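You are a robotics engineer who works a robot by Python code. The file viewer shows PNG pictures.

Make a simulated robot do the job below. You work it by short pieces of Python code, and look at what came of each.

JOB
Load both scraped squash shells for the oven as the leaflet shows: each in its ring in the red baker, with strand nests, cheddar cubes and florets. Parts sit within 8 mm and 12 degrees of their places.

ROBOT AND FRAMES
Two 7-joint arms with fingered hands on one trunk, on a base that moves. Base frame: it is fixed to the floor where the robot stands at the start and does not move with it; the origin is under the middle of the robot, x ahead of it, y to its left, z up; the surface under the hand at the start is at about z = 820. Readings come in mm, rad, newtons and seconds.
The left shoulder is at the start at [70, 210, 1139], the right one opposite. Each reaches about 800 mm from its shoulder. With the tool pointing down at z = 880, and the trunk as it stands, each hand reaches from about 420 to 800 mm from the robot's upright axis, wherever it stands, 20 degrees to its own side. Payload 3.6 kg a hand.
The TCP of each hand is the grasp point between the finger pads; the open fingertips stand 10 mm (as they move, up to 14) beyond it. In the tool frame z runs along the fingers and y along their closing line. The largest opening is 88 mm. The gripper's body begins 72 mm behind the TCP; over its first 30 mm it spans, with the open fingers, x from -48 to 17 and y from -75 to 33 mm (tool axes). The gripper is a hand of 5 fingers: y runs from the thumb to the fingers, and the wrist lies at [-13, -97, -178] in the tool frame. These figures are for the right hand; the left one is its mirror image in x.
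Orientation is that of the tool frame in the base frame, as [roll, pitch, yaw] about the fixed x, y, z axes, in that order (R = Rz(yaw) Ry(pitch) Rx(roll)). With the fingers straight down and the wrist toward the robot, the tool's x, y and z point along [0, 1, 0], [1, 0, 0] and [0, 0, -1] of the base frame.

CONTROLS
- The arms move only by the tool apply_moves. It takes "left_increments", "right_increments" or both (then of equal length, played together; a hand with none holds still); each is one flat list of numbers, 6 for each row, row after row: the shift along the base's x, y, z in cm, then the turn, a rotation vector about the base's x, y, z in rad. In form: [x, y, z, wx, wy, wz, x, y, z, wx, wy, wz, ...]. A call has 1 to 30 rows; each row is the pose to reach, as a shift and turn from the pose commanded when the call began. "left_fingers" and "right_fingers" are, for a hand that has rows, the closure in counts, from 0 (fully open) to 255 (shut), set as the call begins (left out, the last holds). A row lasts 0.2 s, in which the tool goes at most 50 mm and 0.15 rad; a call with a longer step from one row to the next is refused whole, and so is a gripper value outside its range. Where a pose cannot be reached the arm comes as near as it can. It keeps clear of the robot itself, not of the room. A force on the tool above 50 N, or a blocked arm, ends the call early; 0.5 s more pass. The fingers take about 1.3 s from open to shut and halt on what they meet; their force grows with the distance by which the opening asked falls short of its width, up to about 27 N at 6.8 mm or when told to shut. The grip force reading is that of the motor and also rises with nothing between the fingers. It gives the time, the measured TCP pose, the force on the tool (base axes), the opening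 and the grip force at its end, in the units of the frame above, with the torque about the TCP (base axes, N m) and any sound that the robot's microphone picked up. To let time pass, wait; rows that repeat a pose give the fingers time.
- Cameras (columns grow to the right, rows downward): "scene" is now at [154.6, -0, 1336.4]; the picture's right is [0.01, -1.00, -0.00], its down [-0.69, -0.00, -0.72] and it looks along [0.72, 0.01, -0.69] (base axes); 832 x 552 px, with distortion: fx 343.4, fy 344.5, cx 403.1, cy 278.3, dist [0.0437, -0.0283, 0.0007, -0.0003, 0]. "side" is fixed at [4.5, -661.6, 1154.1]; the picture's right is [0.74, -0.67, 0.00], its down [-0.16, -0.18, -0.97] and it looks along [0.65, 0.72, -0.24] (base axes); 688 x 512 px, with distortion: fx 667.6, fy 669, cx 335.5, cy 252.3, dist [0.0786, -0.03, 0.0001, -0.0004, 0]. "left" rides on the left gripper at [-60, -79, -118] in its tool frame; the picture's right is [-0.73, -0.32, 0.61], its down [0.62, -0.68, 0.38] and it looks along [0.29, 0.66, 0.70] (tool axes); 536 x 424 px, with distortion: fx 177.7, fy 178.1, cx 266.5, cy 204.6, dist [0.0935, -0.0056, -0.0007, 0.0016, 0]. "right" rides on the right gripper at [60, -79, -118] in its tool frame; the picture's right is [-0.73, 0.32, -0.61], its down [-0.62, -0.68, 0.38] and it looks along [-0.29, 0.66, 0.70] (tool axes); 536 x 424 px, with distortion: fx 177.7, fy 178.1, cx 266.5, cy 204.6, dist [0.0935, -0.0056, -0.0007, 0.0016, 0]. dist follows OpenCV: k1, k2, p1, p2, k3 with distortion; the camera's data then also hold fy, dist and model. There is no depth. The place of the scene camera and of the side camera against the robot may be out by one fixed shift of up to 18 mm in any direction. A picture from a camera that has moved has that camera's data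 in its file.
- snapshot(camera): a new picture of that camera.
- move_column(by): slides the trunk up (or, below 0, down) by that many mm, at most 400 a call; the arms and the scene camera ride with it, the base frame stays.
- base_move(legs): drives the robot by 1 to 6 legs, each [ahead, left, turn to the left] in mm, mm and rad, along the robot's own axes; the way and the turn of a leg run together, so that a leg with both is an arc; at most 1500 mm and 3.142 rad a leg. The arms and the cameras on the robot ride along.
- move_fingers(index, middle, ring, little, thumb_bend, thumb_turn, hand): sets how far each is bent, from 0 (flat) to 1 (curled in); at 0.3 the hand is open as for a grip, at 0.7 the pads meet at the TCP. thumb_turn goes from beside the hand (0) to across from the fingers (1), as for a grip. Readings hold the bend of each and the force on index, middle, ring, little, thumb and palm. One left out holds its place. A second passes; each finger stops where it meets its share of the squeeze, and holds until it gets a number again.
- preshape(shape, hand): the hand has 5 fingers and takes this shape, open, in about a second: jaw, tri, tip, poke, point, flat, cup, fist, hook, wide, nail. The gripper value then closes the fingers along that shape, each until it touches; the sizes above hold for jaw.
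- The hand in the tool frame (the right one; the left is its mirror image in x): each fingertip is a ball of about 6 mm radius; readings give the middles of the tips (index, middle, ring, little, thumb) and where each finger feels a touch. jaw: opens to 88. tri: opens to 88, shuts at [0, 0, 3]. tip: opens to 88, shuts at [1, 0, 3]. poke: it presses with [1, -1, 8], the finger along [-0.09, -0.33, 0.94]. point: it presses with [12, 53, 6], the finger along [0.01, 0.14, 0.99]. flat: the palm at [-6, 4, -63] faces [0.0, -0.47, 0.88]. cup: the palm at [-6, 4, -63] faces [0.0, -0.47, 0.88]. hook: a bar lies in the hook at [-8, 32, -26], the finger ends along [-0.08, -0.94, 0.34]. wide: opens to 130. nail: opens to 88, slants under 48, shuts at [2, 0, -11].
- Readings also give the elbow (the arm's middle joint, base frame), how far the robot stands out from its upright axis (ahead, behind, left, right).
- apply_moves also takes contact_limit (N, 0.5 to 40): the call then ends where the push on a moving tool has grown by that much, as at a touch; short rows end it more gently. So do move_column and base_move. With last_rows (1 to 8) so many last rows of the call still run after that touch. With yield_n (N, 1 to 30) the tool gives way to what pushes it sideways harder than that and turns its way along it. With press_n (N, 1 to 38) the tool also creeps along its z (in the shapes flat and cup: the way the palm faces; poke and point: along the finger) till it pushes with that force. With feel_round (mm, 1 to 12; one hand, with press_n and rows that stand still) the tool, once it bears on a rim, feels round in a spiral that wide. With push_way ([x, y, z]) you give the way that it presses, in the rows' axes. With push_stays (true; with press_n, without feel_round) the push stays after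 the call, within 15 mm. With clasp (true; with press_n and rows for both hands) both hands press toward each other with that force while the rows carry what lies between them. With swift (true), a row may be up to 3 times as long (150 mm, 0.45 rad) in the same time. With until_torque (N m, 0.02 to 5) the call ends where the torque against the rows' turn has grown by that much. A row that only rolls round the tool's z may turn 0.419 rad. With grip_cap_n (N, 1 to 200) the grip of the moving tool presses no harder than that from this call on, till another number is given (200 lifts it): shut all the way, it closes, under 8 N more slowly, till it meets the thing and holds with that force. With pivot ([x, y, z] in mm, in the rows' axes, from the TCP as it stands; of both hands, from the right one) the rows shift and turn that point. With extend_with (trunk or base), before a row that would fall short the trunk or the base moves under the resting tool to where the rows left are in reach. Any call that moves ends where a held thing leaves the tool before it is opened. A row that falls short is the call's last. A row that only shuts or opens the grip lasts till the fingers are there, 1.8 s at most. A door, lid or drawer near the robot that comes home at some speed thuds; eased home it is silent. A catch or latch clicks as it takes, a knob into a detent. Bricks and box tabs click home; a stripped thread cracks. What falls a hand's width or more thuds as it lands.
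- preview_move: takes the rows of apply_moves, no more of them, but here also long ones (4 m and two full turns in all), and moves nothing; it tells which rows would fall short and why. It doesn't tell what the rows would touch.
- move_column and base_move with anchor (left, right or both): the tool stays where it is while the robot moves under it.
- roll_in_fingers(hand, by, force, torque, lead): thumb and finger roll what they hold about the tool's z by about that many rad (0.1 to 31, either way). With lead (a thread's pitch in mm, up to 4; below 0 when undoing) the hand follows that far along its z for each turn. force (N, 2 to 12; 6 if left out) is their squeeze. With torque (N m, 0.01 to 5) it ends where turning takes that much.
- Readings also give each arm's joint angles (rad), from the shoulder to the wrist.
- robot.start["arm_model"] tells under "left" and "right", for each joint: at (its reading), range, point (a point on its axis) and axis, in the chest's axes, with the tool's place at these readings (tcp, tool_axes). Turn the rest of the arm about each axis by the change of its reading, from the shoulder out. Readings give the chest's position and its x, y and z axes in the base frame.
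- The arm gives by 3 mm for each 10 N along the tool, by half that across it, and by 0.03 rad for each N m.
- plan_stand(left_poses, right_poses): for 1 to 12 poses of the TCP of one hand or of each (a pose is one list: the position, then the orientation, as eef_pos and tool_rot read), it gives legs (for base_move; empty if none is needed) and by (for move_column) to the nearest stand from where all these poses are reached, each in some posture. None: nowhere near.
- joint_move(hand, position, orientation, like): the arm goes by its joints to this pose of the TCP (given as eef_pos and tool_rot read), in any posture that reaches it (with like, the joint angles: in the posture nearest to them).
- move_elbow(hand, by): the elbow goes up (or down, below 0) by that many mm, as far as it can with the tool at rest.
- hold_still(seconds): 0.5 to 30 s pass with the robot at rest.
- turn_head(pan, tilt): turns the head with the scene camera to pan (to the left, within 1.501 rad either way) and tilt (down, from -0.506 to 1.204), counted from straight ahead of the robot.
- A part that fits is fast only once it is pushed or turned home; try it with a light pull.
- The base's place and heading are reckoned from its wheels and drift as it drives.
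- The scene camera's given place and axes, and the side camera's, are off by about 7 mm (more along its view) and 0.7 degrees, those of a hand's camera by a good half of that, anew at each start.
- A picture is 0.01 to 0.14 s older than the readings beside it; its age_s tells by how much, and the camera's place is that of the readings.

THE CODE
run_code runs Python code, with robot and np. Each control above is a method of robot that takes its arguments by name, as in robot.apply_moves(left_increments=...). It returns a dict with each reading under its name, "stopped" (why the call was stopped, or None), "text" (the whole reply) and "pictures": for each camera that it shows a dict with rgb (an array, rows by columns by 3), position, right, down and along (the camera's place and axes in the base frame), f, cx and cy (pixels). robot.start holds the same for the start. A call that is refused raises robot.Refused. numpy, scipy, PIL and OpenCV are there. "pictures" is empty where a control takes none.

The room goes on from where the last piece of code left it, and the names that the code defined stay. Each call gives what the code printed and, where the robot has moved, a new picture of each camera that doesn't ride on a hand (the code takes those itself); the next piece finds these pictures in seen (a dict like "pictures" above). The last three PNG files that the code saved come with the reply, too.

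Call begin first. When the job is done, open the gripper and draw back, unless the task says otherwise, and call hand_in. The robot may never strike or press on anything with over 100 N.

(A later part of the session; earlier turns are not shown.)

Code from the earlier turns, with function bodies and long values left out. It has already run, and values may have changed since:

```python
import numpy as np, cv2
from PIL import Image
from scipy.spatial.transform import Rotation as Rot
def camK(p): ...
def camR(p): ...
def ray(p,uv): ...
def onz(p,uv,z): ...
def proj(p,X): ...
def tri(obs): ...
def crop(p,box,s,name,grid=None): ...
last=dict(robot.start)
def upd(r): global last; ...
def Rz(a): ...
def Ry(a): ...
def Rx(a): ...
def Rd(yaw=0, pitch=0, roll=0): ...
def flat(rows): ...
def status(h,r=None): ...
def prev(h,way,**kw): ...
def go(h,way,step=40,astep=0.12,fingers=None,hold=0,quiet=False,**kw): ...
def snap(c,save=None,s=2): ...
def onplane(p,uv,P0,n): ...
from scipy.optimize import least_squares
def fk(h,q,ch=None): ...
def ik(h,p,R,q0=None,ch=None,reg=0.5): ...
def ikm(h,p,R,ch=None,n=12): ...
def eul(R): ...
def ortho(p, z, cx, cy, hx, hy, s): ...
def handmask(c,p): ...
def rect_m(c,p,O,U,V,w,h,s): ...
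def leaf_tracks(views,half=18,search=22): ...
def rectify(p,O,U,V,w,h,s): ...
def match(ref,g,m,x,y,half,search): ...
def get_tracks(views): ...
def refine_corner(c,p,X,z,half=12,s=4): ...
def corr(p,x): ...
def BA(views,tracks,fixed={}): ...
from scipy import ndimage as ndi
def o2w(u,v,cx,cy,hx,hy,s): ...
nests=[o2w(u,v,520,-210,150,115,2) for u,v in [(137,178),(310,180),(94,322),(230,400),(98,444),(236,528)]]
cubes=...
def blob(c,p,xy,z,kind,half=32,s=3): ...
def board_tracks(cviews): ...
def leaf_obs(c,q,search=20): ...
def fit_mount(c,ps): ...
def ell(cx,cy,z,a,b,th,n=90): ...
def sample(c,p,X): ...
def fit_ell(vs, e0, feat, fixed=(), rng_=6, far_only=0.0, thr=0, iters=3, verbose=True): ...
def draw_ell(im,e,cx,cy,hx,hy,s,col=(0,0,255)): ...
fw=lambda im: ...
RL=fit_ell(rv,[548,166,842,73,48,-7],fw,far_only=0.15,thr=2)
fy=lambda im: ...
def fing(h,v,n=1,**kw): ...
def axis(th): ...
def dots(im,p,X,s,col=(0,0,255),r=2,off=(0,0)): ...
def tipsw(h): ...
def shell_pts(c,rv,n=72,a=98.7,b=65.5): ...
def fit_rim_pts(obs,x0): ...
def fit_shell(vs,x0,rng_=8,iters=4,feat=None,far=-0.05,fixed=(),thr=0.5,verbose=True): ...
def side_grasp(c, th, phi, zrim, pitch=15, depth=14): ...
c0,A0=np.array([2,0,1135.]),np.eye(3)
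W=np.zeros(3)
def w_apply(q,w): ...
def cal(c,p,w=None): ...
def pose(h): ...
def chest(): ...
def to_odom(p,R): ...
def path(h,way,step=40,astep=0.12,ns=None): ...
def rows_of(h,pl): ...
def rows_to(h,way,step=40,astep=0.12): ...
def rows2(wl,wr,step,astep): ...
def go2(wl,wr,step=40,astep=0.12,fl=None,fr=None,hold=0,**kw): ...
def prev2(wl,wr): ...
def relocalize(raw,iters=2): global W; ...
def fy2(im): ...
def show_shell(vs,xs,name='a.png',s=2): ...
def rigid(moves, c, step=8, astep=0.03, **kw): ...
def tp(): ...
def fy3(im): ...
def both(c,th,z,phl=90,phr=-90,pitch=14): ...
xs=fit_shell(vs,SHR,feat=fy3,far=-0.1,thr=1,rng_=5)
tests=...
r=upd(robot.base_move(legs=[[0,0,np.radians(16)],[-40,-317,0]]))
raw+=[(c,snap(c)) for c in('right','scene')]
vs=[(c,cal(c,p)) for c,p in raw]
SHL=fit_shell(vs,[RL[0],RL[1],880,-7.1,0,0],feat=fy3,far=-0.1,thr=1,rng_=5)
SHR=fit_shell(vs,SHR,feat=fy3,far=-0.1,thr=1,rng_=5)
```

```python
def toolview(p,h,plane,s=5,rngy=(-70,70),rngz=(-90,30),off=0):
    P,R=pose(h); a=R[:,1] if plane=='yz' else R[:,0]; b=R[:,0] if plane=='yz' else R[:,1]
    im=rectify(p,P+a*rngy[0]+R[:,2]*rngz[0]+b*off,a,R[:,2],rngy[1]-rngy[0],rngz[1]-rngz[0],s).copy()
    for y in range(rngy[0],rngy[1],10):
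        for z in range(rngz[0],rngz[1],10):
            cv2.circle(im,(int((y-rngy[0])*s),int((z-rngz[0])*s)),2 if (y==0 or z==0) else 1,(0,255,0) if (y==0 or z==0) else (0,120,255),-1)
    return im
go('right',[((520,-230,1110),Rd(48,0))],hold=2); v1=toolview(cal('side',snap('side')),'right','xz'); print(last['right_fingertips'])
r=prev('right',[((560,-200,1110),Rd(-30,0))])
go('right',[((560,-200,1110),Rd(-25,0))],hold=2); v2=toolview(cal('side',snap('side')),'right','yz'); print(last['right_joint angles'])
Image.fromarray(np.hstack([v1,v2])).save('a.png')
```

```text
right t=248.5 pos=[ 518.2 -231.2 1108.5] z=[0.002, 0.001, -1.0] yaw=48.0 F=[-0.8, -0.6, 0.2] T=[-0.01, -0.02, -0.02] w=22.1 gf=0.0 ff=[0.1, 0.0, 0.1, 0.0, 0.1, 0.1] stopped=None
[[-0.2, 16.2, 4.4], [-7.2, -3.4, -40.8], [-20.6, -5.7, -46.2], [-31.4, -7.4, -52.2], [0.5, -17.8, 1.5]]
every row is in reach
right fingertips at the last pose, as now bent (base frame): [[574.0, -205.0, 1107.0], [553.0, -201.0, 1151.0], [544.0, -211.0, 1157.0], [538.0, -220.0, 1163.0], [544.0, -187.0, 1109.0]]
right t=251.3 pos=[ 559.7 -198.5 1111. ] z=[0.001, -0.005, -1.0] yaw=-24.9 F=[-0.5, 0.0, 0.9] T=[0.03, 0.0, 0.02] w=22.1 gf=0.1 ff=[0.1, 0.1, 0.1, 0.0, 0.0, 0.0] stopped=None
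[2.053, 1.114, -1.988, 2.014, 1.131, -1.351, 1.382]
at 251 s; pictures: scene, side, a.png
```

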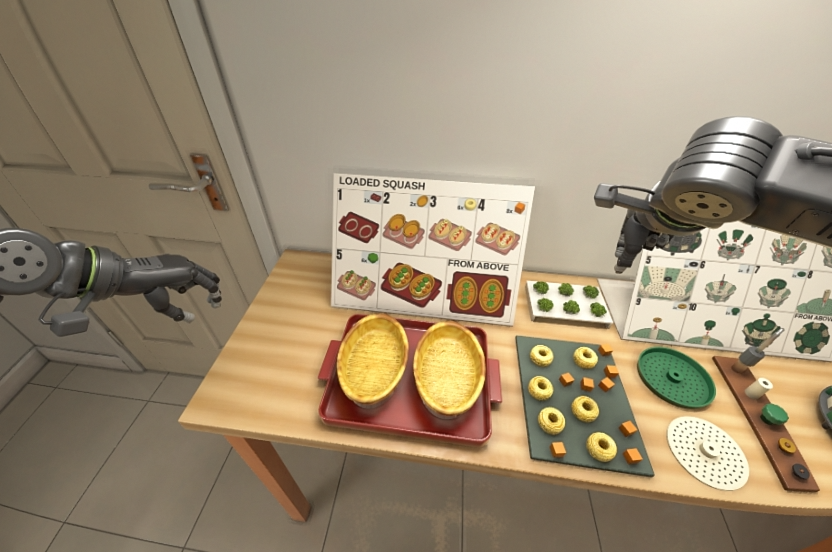

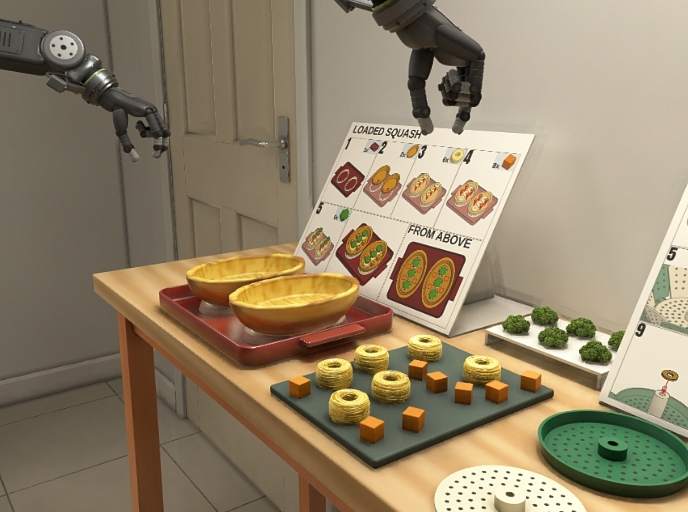

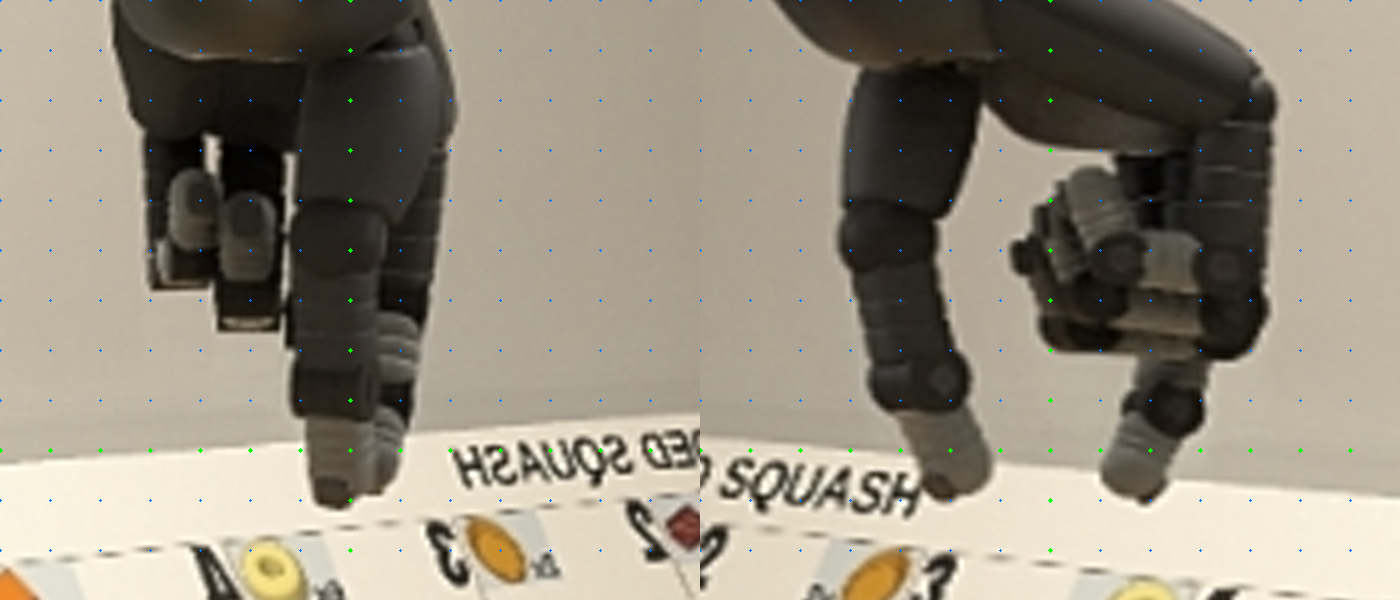

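```python
from scipy.spatial import ConvexHull
CS=17.7
def cube_pts(x):  # x,y,zc,yaw,size
    h=x[4]/2; P=np.array([[i,j,k] for i in(-h,h) for j in(-h,h) for k in(-h,h)])
    return np.array(x[:3])+P@Rz(x[3]).T
def nest_pts(x):  # x,y,zc,radius,height
    t=np.linspace(0,2*np.pi,36,endpoint=False); r,h=x[3],x[4]/2; out=[]
    for rr,zz in [(r-3,-h),(r-.9,-h+1),(r,-h+3.5),(r,h-3.5),(r-.9,h-1),(r-3,h)]:
        out.append(np.c_[x[0]+rr*np.cos(t),x[1]+rr*np.sin(t),np.full(36,x[2]+zz)])
    return np.vstack(out)
def hull_poly(p,P):
    U=proj(p,P); return U[ConvexHull(U).vertices]
def poly_sd(poly,Q):
    a=poly; b=np.roll(poly,-1,0); d=b-a; n=np.c_[d[:,1],-d[:,0]]/np.linalg.norm(d,axis=1)[:,None]
    return ((Q[:,None,:]-a[None])*n[None]).sum(2).max(1)
def infov(p,X):
    Xc=(np.array(X)-np.array(p['position']))@camR(p)
    if Xc[2]<=1 or np.hypot(Xc[0],Xc[1])>(2.0 if p['f']<200 else 1.5)*Xc[2]: return False
    u,v=proj(p,X)[0]; H,W_=p['rgb'].shape[:2]; return 0<u<W_ and 0<v<H
def fit_sil(vs,model,x0,free,feat,rmm=4,iters=4,thr=0.0,verbose=False,masks=None):
    x=np.array(x0,float); vs=[(c,p) for c,p in vs if infov(p,x[:3])]
    for it in range(iters):
        obs=[]
        for c,p in vs:
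            poly=hull_poly(p,model(x)); a=poly; b=np.roll(poly,-1,0); L=np.linalg.norm(b-a,axis=1); cum=np.r_[0,np.cumsum(L)]
            ss=np.linspace(0,cum[-1],48,endpoint=False)+.3; i=np.clip(np.searchsorted(cum,ss)-1,0,len(L)-1); d=(b-a)[i]/L[i,None]
            Q=a[i]+d*(ss-cum[i])[:,None]; N=np.c_[d[:,1],-d[:,0]]
            ppm=np.linalg.norm(np.diff(proj(p,[x[:3],x[:3]+np.array(p['right'])]),axis=0))
            rr=max(2.0,(rmm if it<2 else rmm*.6)*ppm); ds=np.arange(-rr-1,rr+1.01,.2)
            uv=(Q[:,None]+N[:,None]*ds[None,:,None]).astype(np.float32)
            im=cv2.remap(p['rgb'].astype(np.float32),uv[...,0],uv[...,1],cv2.INTER_CUBIC)
            m=cv2.remap(handmask(c,p),uv[...,0],uv[...,1],cv2.INTER_LINEAR)>250
            g=-ndi.gaussian_filter1d(feat(im),3,axis=1,order=1,mode='nearest')/.2; j=g.argmax(1)
            ok=m.all(1)&(j>3)&(j<len(ds)-4)&(g.max(1)>thr)
            if ok.sum()>8: obs.append((p,(Q+N*ds[j][:,None])[ok]))
        if not obs: return None,99
        def f(y):
            xx=x.copy(); xx[list(free)]=y; P=model(xx)
            return np.concatenate([poly_sd(hull_poly(p,P),Q) for p,Q in obs])
        s=least_squares(f,x[list(free)],loss='cauchy',f_scale=0.4,diff_step=None); x[list(free)]=s.x
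    med=float(np.median(abs(s.fun)))
    if verbose: print(x,[len(Q) for p,Q in obs],round(med,2))
    return x,med
f_rb=lambda im: im[...,0]-0.5*im[...,2]-0.3*im[...,1]
f_y=lambda im: im[...,0]+im[...,1]-im[...,2]
BV=[]
for p,R in [((560,-260,960),Rd(10,0)),((470,-240,960),Rd(35,0)),((520,-200,950),Rd(75,0)),((640,-330,960),Rd(10,0))]:
    go('right',[(p,R)],step=35,hold=2,fingers=0); BV.append(('right',cal('right',snap('right'))))
BV.append(('side',cal('side',snap('side'))))
NS=[]
for xy in nests:
    x,med=fit_sil(BV,nest_pts,[xy[0]-1,xy[1]-2,842,20.5,23],(0,1,2,3,4),f_y,thr=8,verbose=True); NS.append(x)
CB=[]
for xy,yw in zip(cubes,[20,-12,30,0,12,18,4,2]):
    x,med=fit_sil(BV,cube_pts,[xy[0]-.5,xy[1]-2,839.5,yw,17.7],(0,1,2,3,4),f_rb,thr=5,verbose=True); CB.append(x)
def overlay(p,polys,box,s):
    im=np.array(Image.fromarray(p['rgb']).crop(box).resize((int((box[2]-box[0])*s),int((box[3]-box[1])*s)),Image.BICUBIC)).copy()
    for P in polys:
        if infov(p,P.mean(0)): cv2.polylines(im,[(((hull_poly(p,P)+.5-box[:2])*s-.5)*16).astype(np.int32)],True,(0,0,255),1,cv2.LINE_AA,4)
    return im
polys=[nest_pts(x) for x in NS]+[cube_pts(x) for x in CB]
Image.fromarray(overlay(BV[1][1],polys,(0,120,330,424),3)).save('a.png')
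Image.fromarray(overlay(BV[4][1],polys,(270,320,560,470),4)).save('b.png')
```

```text
right t=254.1 pos=[ 561.3 -259.2  960.4] z=[-0.004, 0.001, -1.0] yaw=9.8 F=[-0.7, -0.7, 0.2] T=[-0.04, -0.04, 0.01] w=86.0 gf=0.0 ff=[0.1, 0.1, 0.1, 0.0, 0.1, 0.1] stopped=None
right t=255.5 pos=[ 469.6 -239.1  958.3] z=[0.001, 0.002, -1.0] yaw=35.3 F=[0.0, 0.5, -0.4] T=[-0.02, 0.0, -0.03] w=86.0 gf=0.0 ff=[0.0, 0.1, 0.1, 0.0, 0.1, 0.0] stopped=None
right t=257.6 pos=[ 519.7 -201.5  950.5] z=[-0.006, -0.002, -1.0] yaw=74.9 F=[0.0, 0.7, 0.9] T=[0.01, 0.01, -0.01] w=86.0 gf=0.0 ff=[0.0, 0.1, 0.1, 0.0, 0.0, 0.1] stopped=None
right t=260.2 pos=[ 641.2 -329.9  961.7] z=[0.003, -0.004, -1.0] yaw=10.1 F=[-0.2, 0.3, 0.0] T=[0.0, -0.01, -0.04] w=86.0 gf=0.1 ff=[0.0, 0.0, 0.0, 0.0, 0.0, 0.1] stopped=None
[ 579.5 -165.8  841.4   20.3   19.3] [47, 44, 17, 24, 40] 0.38
[ 576.8 -251.3  842.5   20.3   16.8] [48, 26, 48, 41] 0.33
[ 508.1 -144.6  845.2   20.4   12.2] [48, 48, 47, 46] 0.43
[ 469.1 -212.9  843.4   20.4   17.8] [38, 48, 48, 48] 0.4
[ 447.  -147.9  843.1   20.    18.8] [48, 44, 44] 0.22
[ 406.3 -215.5  842.2   20.2   19.5] [48, 48, 44] 0.24
[ 529.2 -198.7  838.4   17.3   15.8] [48, 48, 40, 40] 0.32
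[ 519.8 -234.   838.7  -16.6   15.6] [48, 48, 48, 48] 0.36
[ 520.  -269.3  838.6   28.3   16.1] [48, 48, 37, 48] 0.44
[ 547.8 -291.2  838.5   -2.5   16.4] [31, 48, 48, 48] 0.51
[ 597.1 -301.   839.     8.6   15.9] [48, 48, 44] 0.48
[ 436.9 -273.4  839.7   20.    16.1] [31, 48, 48, 48] 0.4
[ 393.9 -260.1  839.1    6.7   16.2] [48, 28, 48] 0.32
[ 400.8 -143.5  839.1    3.7   16.1] [48, 48, 47] 0.26
at 260 s; pictures: scene, side, a.png, b.png
```

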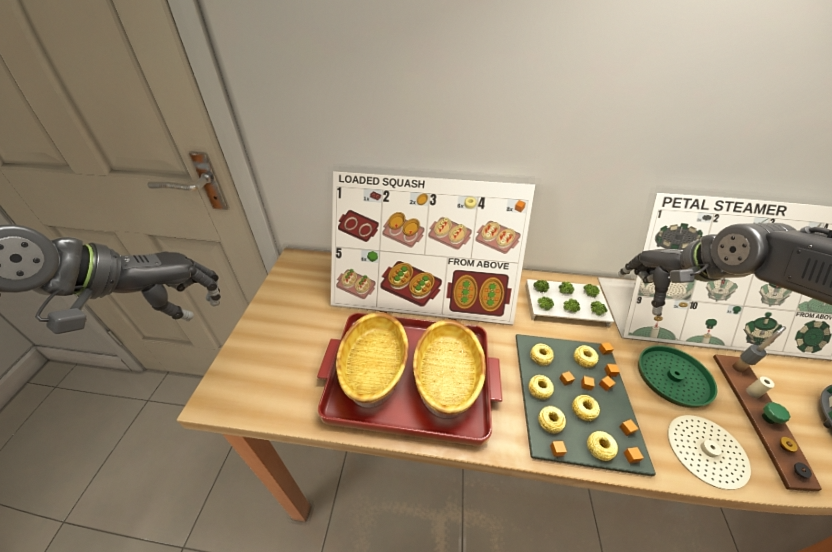

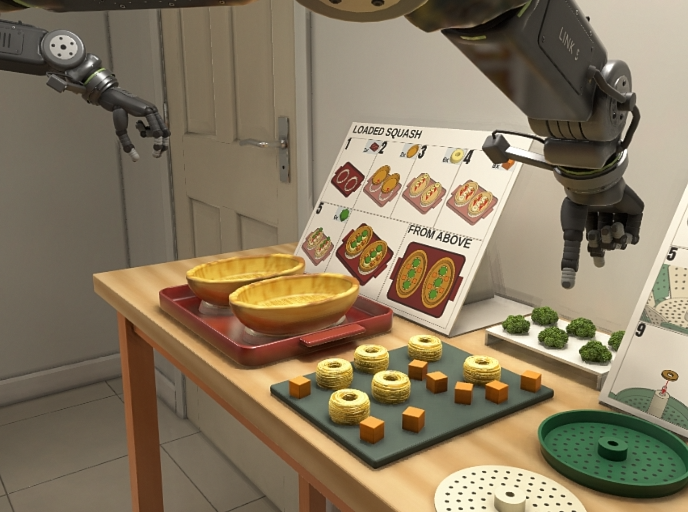

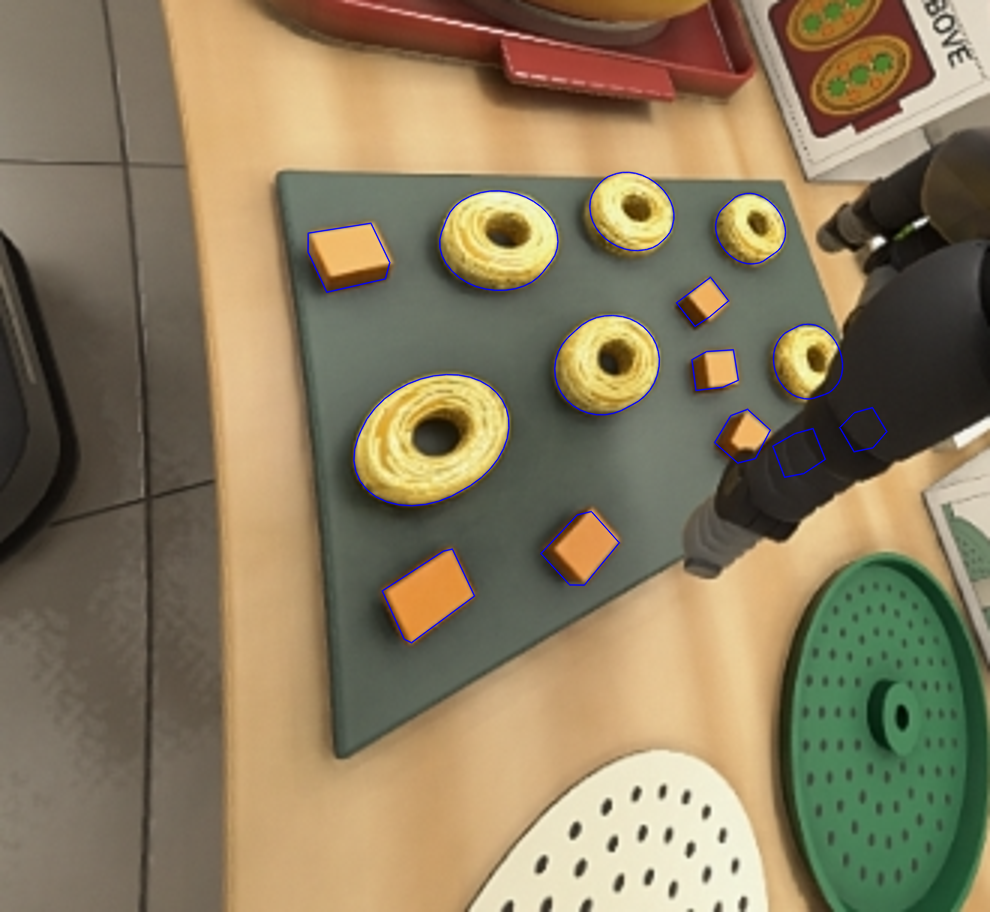

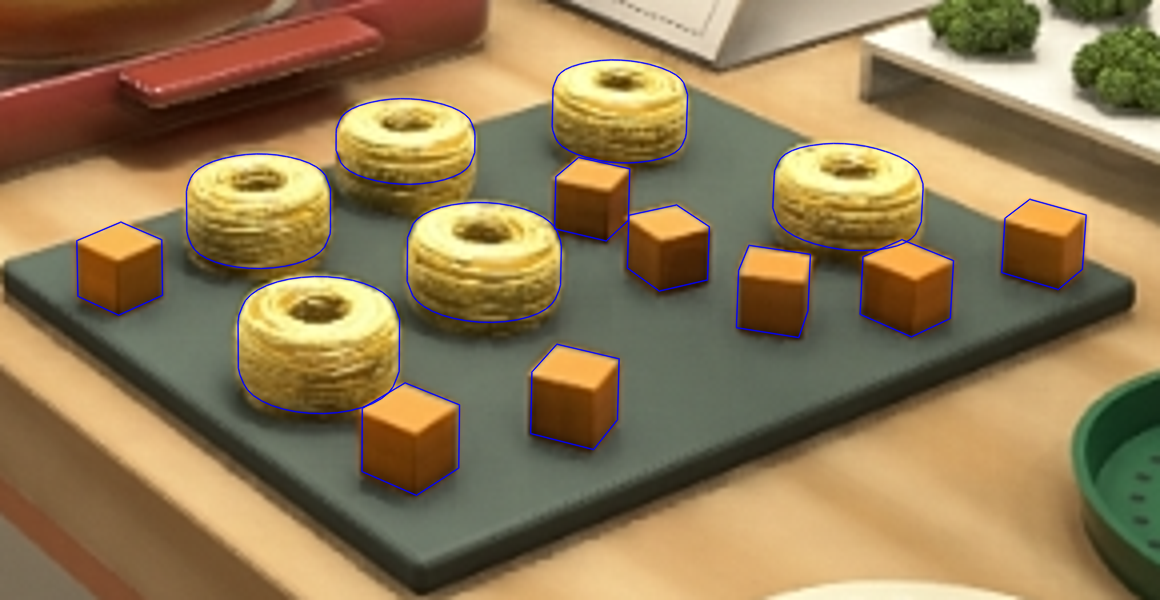

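```python
for i,x in enumerate(NS):
    NS[i],med=fit_sil(BV[:4],nest_pts,[x[0],x[1],841.2,20.3,21],(0,1),f_y,thr=8,verbose=True,rmm=2.5)
CMD={}
def sync(h): CMD[h]=pose(h)
def mv(h,way,step=40,astep=0.12,fingers=None,hold=0,quiet=False,gain=0.3,**kw):
    if h not in CMD: sync(h)
    p0,R0_=CMD[h]; pc,Rc=p0,R0_; pl=[]
    for w in way:
        p,R=w[0],w[1]; st=w[2] if len(w)>2 else step
        p=pc if p is None else np.array(p,float); R=Rc if R is None else R
        rv=Rot.from_matrix(R@Rc.T).as_rotvec()
        n=int(max(1,np.ceil(np.linalg.norm(p-pc)/st),np.ceil(np.linalg.norm(rv)/astep)))
        for i in range(1,n+1): pl.append((pc+(p-pc)*i/n,Rot.from_rotvec(rv*i/n).as_matrix()@Rc))
        pc,Rc=p,R
    pl+=[pl[-1]]*hold; assert len(pl)<=30,len(pl)
    Rw=Rz(W[2]); rows=[list(Rw.T@(p-p0)/10)+list(Rw.T@Rot.from_matrix(R@R0_.T).as_rotvec()) for p,R in pl]
    a={h+'_increments':flat(rows)}
    if fingers is not None: a[h+'_fingers']=int(fingers)
    r=upd(robot.apply_moves(**a,**kw)); pm,Rm=pose(h)
    if r['stopped']:
        d=pc-p0
        if np.linalg.norm(d)>0.5 and len(way)==1:
            d/=np.linalg.norm(d); CMD[h]=(p0+d*((pm-p0)@d),Rc)
            if np.linalg.norm(CMD[h][0]-pm)>4: sync(h)
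        else: sync(h)
    else:
        e=pm-pc; er=Rot.from_matrix(Rm@Rc.T).as_rotvec()
        if np.linalg.norm(e)>5 or np.linalg.norm(er)>0.04: print('!! off target',e,er*57.3,r['text'][-400:]); sync(h)
        else: CMD[h]=(pc+gain*e,Rot.from_rotvec(gain*er).as_matrix()@Rc)
    if not quiet: status(h)
    return r
def counts(w): return int(np.clip(round((88-w)/88*255*0.985),0,255))
def clearance(xy,yaw,foot,obst):
    R=Rd(yaw); m=99
    for fx,fy_,fr in foot:
        c=np.array(xy[:2])+R[:2,0]*fx+R[:2,1]*fy_
        for ox,oy,orad in obst: m=min(m,np.hypot(c[0]-ox,c[1]-oy)-fr-orad)
    return m
footN=[(0,-35,9),(7,34,8),(-7,34,8)]
leftN=list(range(6)); leftC=list(range(8))
def obstacles(skipN=None,skipC=None):
    return [(NS[i][0],NS[i][1],20.5) for i in leftN if i!=skipN]+[(CB[i][0],CB[i][1],11.5) for i in leftC if i!=skipC]
for i in range(6):
    print(i,NS[i][:2],[(y,round(clearance(NS[i],y,footN,obstacles(i)))) for y in range(0,100,10)])
CEN={'L':(np.array([551.7,168.2]),-6.7),'R':(np.array([533.4,26.6]),-7.0)}
def spot(sh,s,w=0):
    c,th=CEN[sh]; return c+(Rz(th)@[s,w,0])[:2]
```

```text
[ 579.3 -165.7  841.2   20.3   21. ] [47, 44, 15, 25] 0.4
[ 576.8 -251.3  841.2   20.3   21. ] [48, 25, 48] 0.4
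[ 508.3 -144.3  841.2   20.3   21. ] [48, 42, 48] 0.6
[ 469.6 -212.6  841.2   20.3   21. ] [33, 48, 48] 0.41
[ 447.4 -147.5  841.2   20.3   21. ] [48, 48] 0.39
[ 406.4 -215.5  841.2   20.3   21. ] [48, 48] 0.29
0 [ 579.3 -165.7] [(0, 12), (10, 11), (20, 7), (30, 5), (40, 5), (50, 8), (60, 12), (70, 18), (80, 22), (90, 21)]
1 [ 576.8 -251.3] [(0, 8), (10, 5), (20, 4), (30, 2), (40, -3), (50, -6), (60, -5), (70, -2), (80, 3), (90, 4)]
2 [ 508.3 -144.3] [(0, -3), (10, -3), (20, 0), (30, 4), (40, 10), (50, 15), (60, 14), (70, 15), (80, 13), (90, 8)]
3 [ 469.6 -212.6] [(0, -1), (10, -1), (20, 2), (30, 6), (40, 10), (50, 14), (60, 14), (70, 13), (80, 9), (90, 6)]
4 [ 447.4 -147.5] [(0, -8), (10, -5), (20, -2), (30, 1), (40, 5), (50, 10), (60, 15), (70, 16), (80, 12), (90, 8)]
5 [ 406.4 -215.5] [(0, 1), (10, 0), (20, 0), (30, 3), (40, 6), (50, 0), (60, -5), (70, -9), (80, -9), (90, -5)]
at 260 s; pictures: none, as the robot has not moved
```

```python
H='right'
upd(robot.preshape(shape='tri',hand=H)); sync(H)
def tips3(): return [last[H+'_fingertips'][i] for i in(0,1,4)]
ZN=847.0
def pick_nest(i,yaw,wopen=53):
    x=NS[i]; R=Rd(yaw)
    mv(H,[((x[0],x[1],935),R,40),((x[0],x[1],875),R,25)],fingers=counts(wopen),hold=1,quiet=True,grip_cap_n=4)
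    r=mv(H,[((x[0],x[1],ZN),R)],step=5,contact_limit=2.5); print('   ',tips3())
    if r['stopped']: return False
    mv(H,[(None,None)],fingers=255,hold=2,grip_cap_n=4); print('   ',tips3())
    pz=pose(H)[0][2]
    mv(H,[((x[0],x[1],ZN+10),R,4),((x[0],x[1],930),R,20)],hold=1); print('   ',tips3())
    return pz
pz=pick_nest(0,80)
G=cal('right',snap('right')); Gs=cal('side',snap('side'))
p,R=pose(H); c=p+[0,0,841.2-pz]
x,med=fit_sil([('side',Gs)],nest_pts,[c[0],c[1],c[2],20.3,21],(0,1,2),f_y,thr=8,verbose=True)
Image.fromarray(overlay(G,[nest_pts([c[0],c[1],c[2],20.3,21])],(190,170,330,310),6)).save('a.png')
u,v=proj(Gs,c)[0].astype(int)
Image.fromarray(overlay(Gs,[nest_pts([c[0],c[1],c[2],20.3,21])],(u-60,v-60,u+60,v+40),7)).save('b.png')
```

```text
right t=266.2 pos=[ 578.3 -165.9  846.8] z=[-0.004, 0.001, -1.0] yaw=80.1 F=[0.2, -0.5, -0.1] T=[-0.02, 0.02, 0.0] w=53.3 gf=0.1 ff=[0.1, 0.1, 0.0, 0.0, 0.0, 0.0] stopped=None
    [[7.1, 32.9, 2.8], [-6.4, 32.9, 3.5], [0.2, -34.3, 1.6]]
right t=267.8 pos=[ 578.2 -165.9  846.9] z=[-0.004, -0.001, -1.0] yaw=80.1 F=[0.4, 0.0, -0.3] T=[0.03, -0.02, 0.0] w=34.7 gf=4.3 ff=[2.1, 1.9, 0.0, 0.0, 3.9, 0.1] stopped=None
    [[6.6, 21.1, 3.5], [-6.9, 23.2, 3.5], [-0.4, -26.7, 2.1]]
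right t=269.9 pos=[ 580.4 -165.   929. ] z=[-0.003, -0.001, -1.0] yaw=80.1 F=[0.0, -0.7, 0.0] T=[-0.01, -0.01, 0.0] w=35.2 gf=4.3 ff=[2.1, 1.7, 0.1, 0.1, 3.8, 0.1] stopped=None
    [[7.5, 22.4, 2.2], [-6.5, 22.0, 3.6], [-0.4, -26.7, 2.1]]
[ 516.3 -221.6  949.4   20.3   21. ] [34] 0.56
at 270 s; pictures: scene, side, a.png, b.png
```

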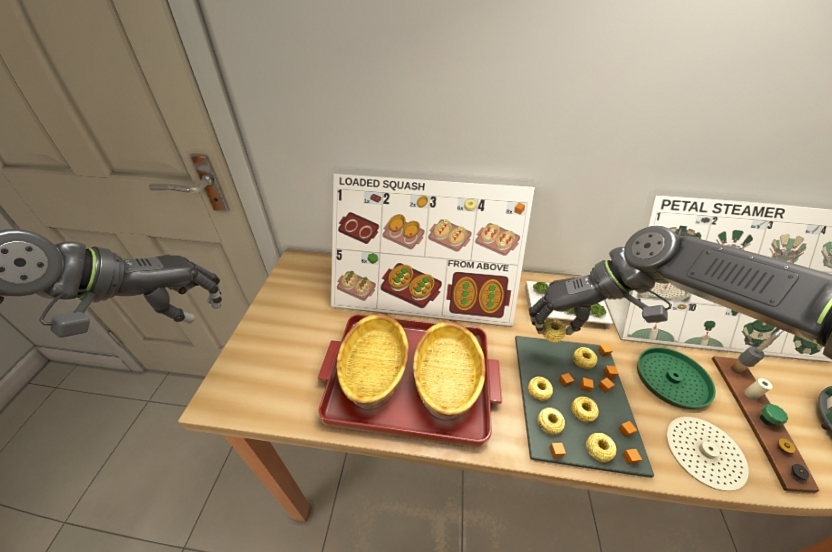

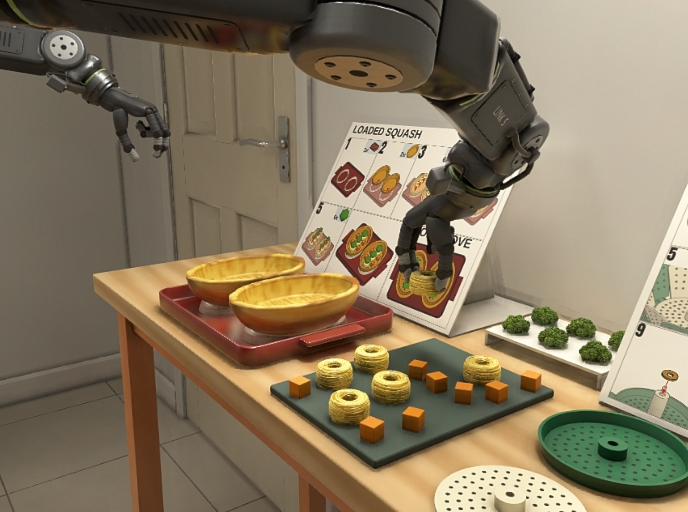

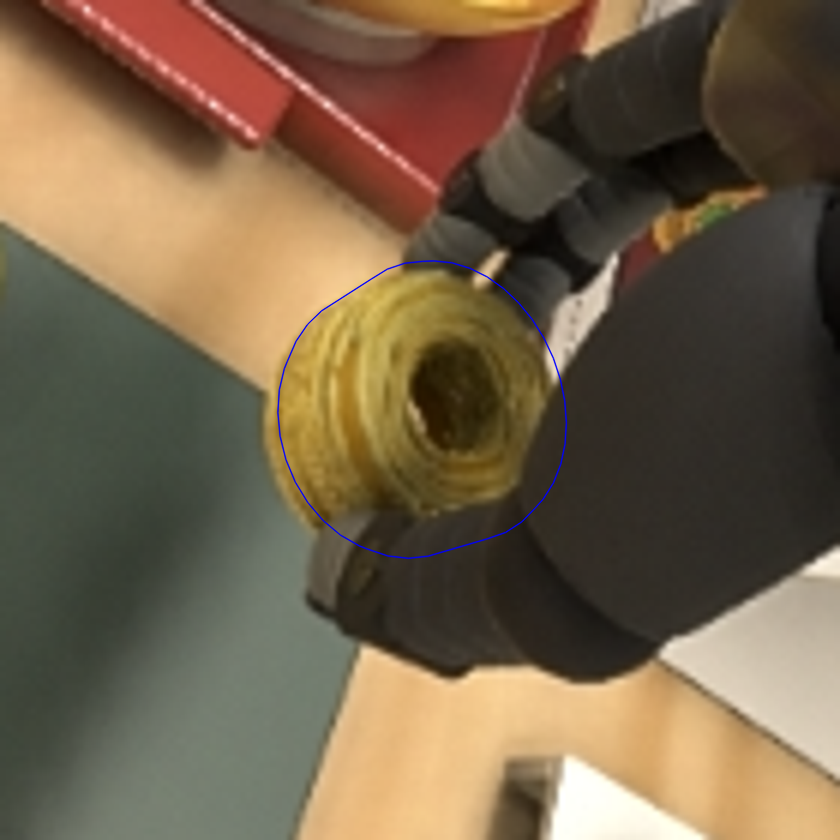

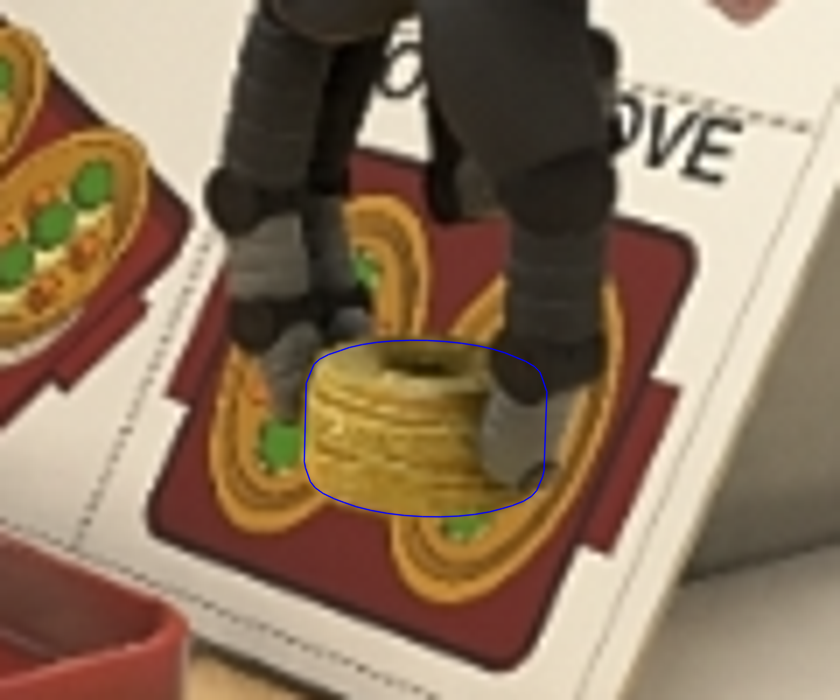

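```python
def nest_off():
    t=np.array(tips3()); return np.array([(t[:2,0].mean()*2+t[2,0])/3,(t[:2,1].mean()+1+t[2,1])/2,0])
def place_nest(sh,s,pz,zfloor=None):
    yaw=CEN[sh][1]+90; R=Rd(yaw); off=R@nest_off(); xy=spot(sh,s)-off[:2]; print('off',nest_off(),'xy',xy)
    dz=pz-830.5; zf=849 if zfloor is None else zfloor
    mv(H,[((xy[0],xy[1],930),R,35),((xy[0],xy[1],zf+dz+22),R,15),((xy[0],xy[1],zf+dz+8),R,6)],hold=1,quiet=True)
    status(H)
    r=mv(H,[((xy[0],xy[1],zf+dz-6),R)],step=1.5,contact_limit=1.5); print('   ',tips3(),'floor',pose(H)[0][2]-dz)
    return r
def release(w,up=930):
    p,R=CMD[H]
    mv(H,[(None,None)],fingers=counts(w),hold=2); print('   ',tips3())
    mv(H,[((p[0],p[1],p[2]+25),R,6),((p[0],p[1],up),R,20)],quiet=True)
r=place_nest('L',45.6,pz)
snap('right','a.png'); crop(snap('side'),(170,200,400,350),5,'b.png')
```

```text
off [ 0.2 -1.8  0. ] xy [597.4 164.6]
right t=274.1 pos=[598.  165.4 873.1] z=[0.001, 0.003, -1.0] yaw=83.1 F=[-0.6, 0.2, 0.7] T=[0.01, -0.01, -0.02] w=34.4 gf=3.8 ff=[2.1, 2.2, 0.1, 0.1, 4.2, 0.1] stopped=None
right t=275.5 pos=[597.4 165.4 871.3] z=[0.001, 0.003, -1.0] yaw=83.1 F=[-0.7, 0.5, 2.0] T=[0.0, 0.0, -0.01] w=33.8 gf=3.9 ff=[2.0, 2.2, 0.1, 0.1, 4.1, 0.0] stopped=stopped in row 4 (right hand): the force on the tool changed by as much as was asked; the commanded pose now lies on the row's line, as far along as the tool got
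    [[7.1, 22.0, 3.0], [-7.2, 23.6, 4.3], [0.1, -25.4, 2.2]] floor 854.9
at 275 s; pictures: scene, side, a.png, b.png
```

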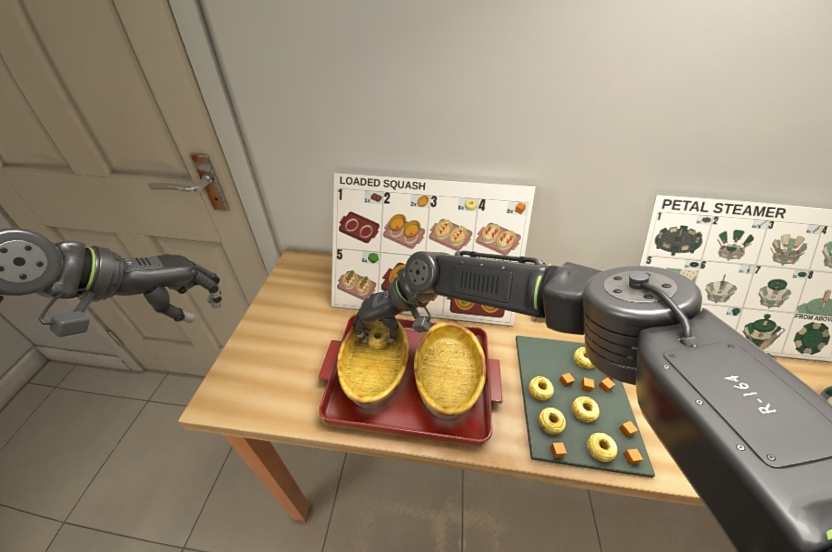

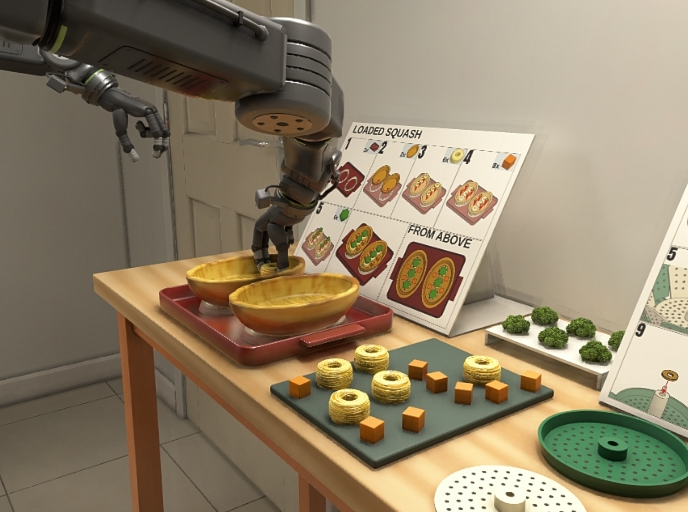

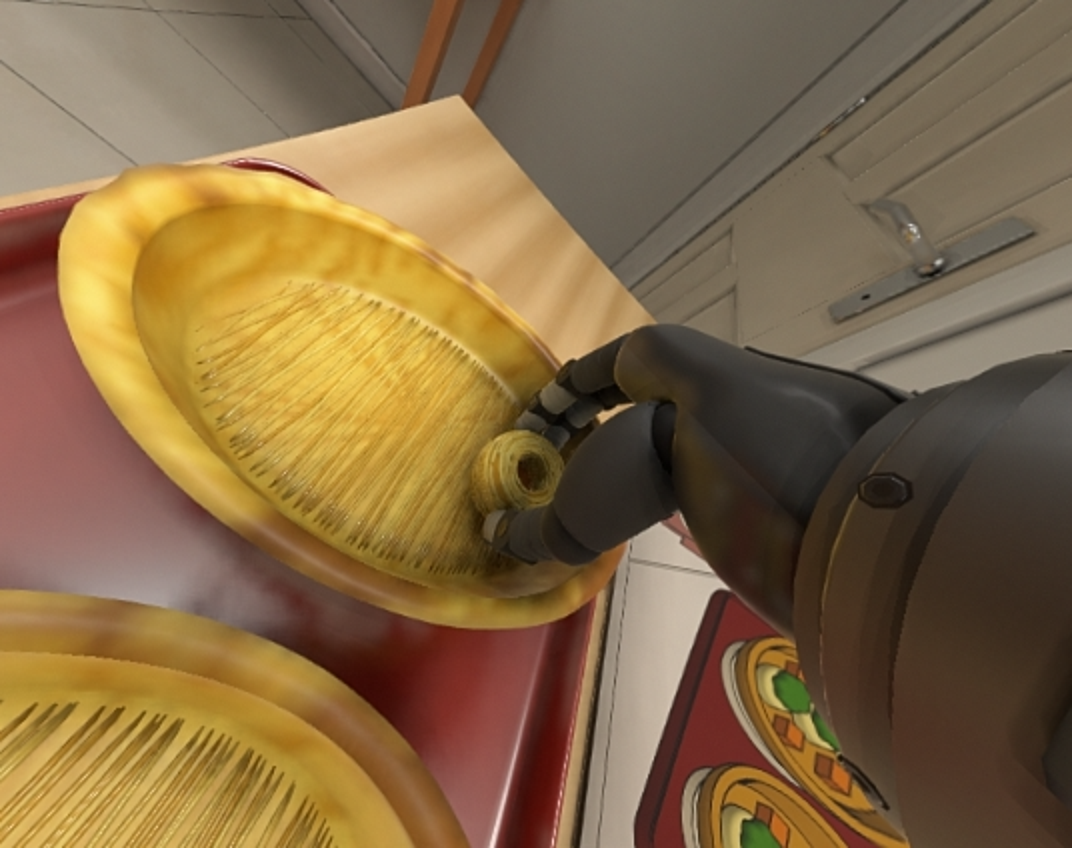

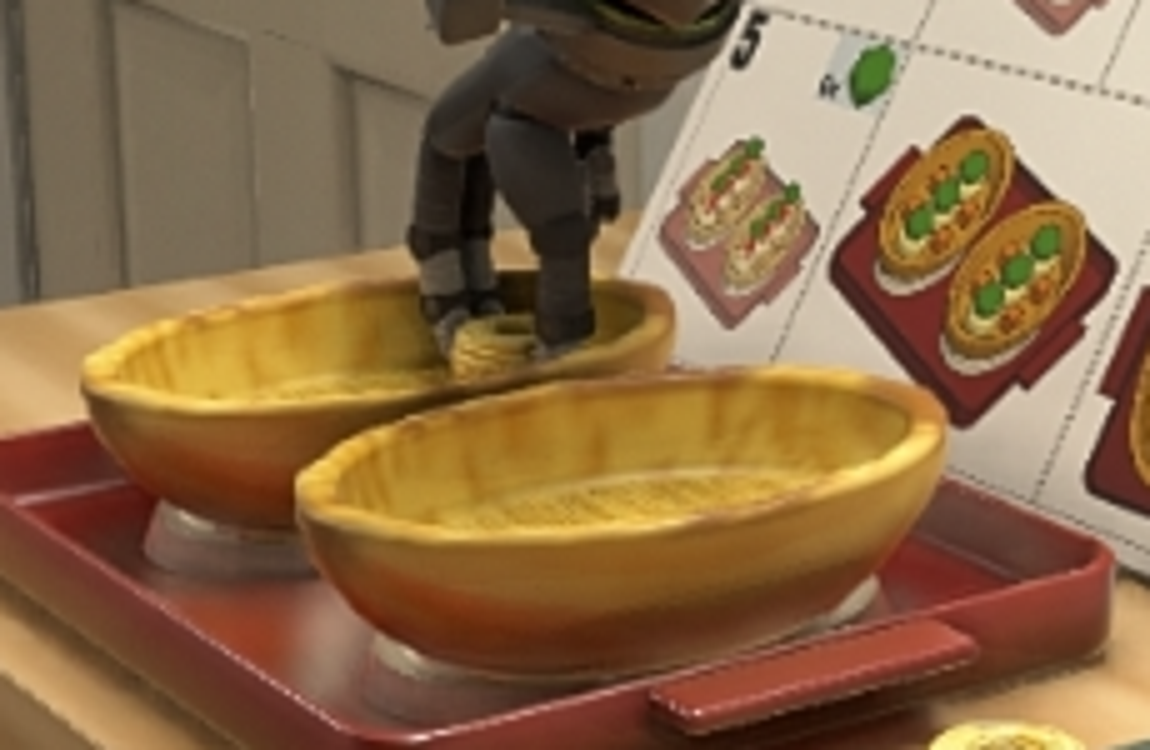

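```python
release(48)
def look(sh,yaw=70,z=960,ds=0):
    c=spot(sh,ds); R=Rd(yaw); T=np.r_[c,z]-R@np.array([45,-50,0.])
    mv(H,[(T,R)],step=30,hold=2,quiet=True); return cal('right',snap('right'))
def shellview(p,sh,z,s=5,marks=True):
    c,th=CEN[sh]; u=axis(th); v=axis(th+90)
    im=rectify(p,np.r_[c,z]+u*105+v*72,-v,-u,144,210,s).copy()
    def px(a,b): return (int((72-b)*s*16),int((105-a)*s*16))
    if marks:
        for a in(-45.6,0,45.6): cv2.circle(im,px(a,0),int(20.3*s*16),(0,0,255),1,cv2.LINE_AA,4); cv2.circle(im,px(a,0),32,(0,0,255),-1,cv2.LINE_AA,4)
        for a in(-22.8,22.8):
            for b in(-30.6,30.6): cv2.rectangle(im,px(a+8.2,b+8.2),px(a-8.2,b-8.2),(0,0,255),1,cv2.LINE_AA,4)
    return im
v1=look('L',70,960,40); v2=look('L',20,960,40)
Image.fromarray(np.hstack([shellview(v1,'L',876.5,4),shellview(v2,'L',876.5,4)])).save('a.png')
```

```text
right t=277.1 pos=[596.4 164.7 871.4] z=[0.001, 0.003, -1.0] yaw=83.1 F=[-1.8, -2.7, 0.1] T=[0.05, -0.04, -0.01] w=49.6 gf=0.0 ff=[0.0, 2.3, 0.1, 0.0, 0.0, 0.1] stopped=None
    [[7.0, 30.2, 3.6], [-7.1, 30.7, 2.4], [-0.3, -31.0, 2.5]]
at 283 s; pictures: scene, side, a.png
```

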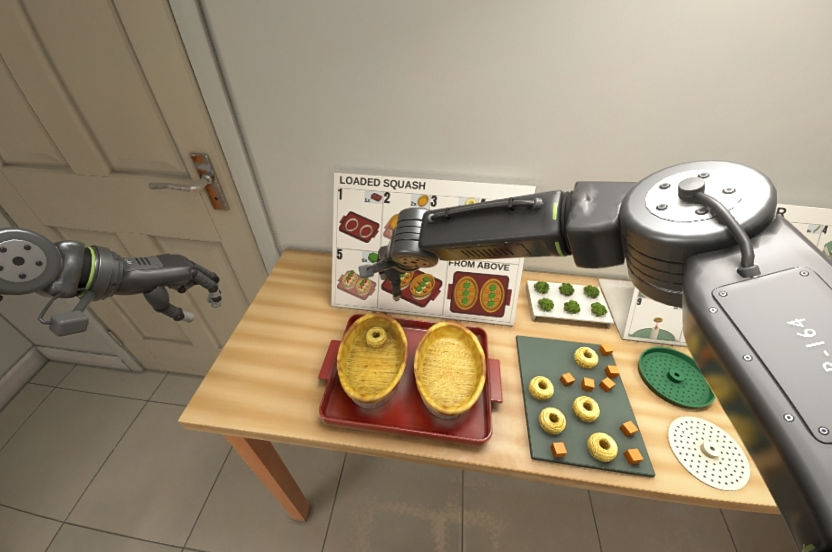

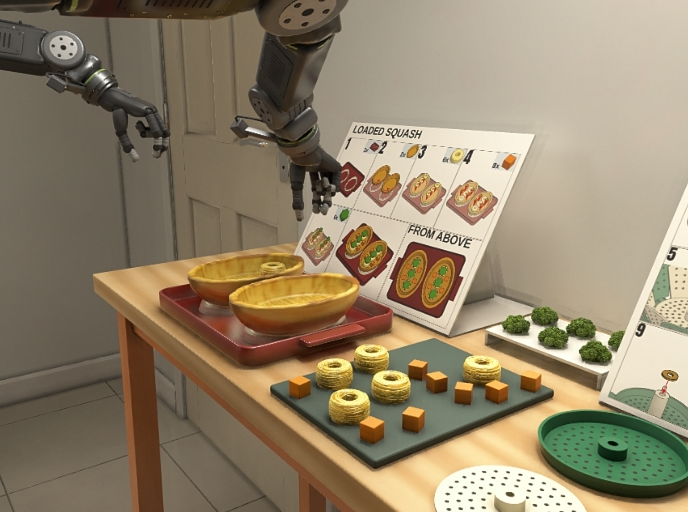

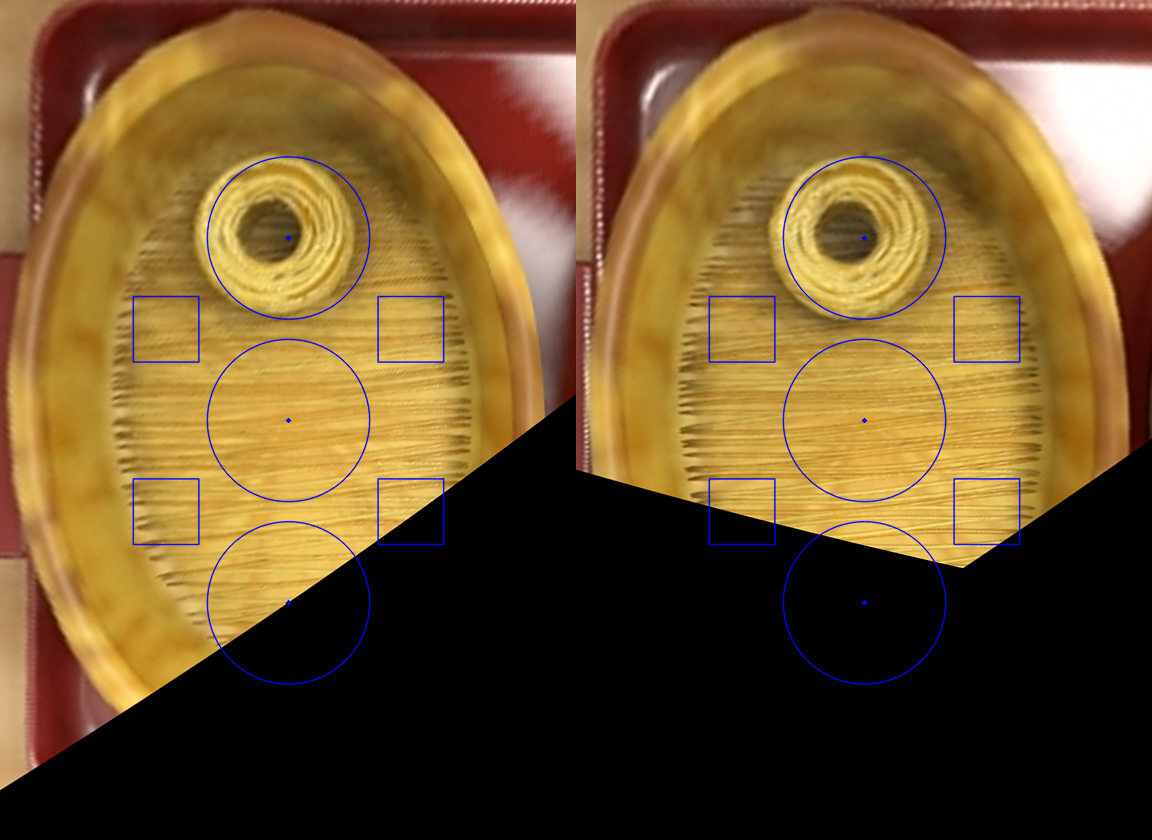

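```python
v3=look('L',75,1000,-25); v4=look('R',60,1000,-25)
vs=[('right',v1),('right',v3),('right',v4)]+[(c,cal(c,snap(c))) for c in('scene','side','left')]
print('before',SHL)
xs=fit_shell(vs,SHL,feat=fy3,far=-0.1,thr=1,rng_=6)
show_shell(vs[:4],xs)
fit_shell(vs,SHR,feat=fy3,far=-0.1,thr=1,rng_=5)
crop(np.vstack([BV[4][1]['rgb'][240:350],vs[4][1]['rgb'][240:350]]),(170,0,380,220),5,'b.png')
```

```text
before [552.2 168.1 880.3  -5.6   0.4  -0.9]
shell [554.9 169.2 879.9  -2.9   0.5   0.8] n [57, 75, 47, 58, 21, 38] med 0.75
shell [534.2  25.4 881.   -7.6  -0.4   0.6] n [0, 0, 72, 57, 35, 30] med 0.54
at 287 s; pictures: scene, side, a.png, b.png
```

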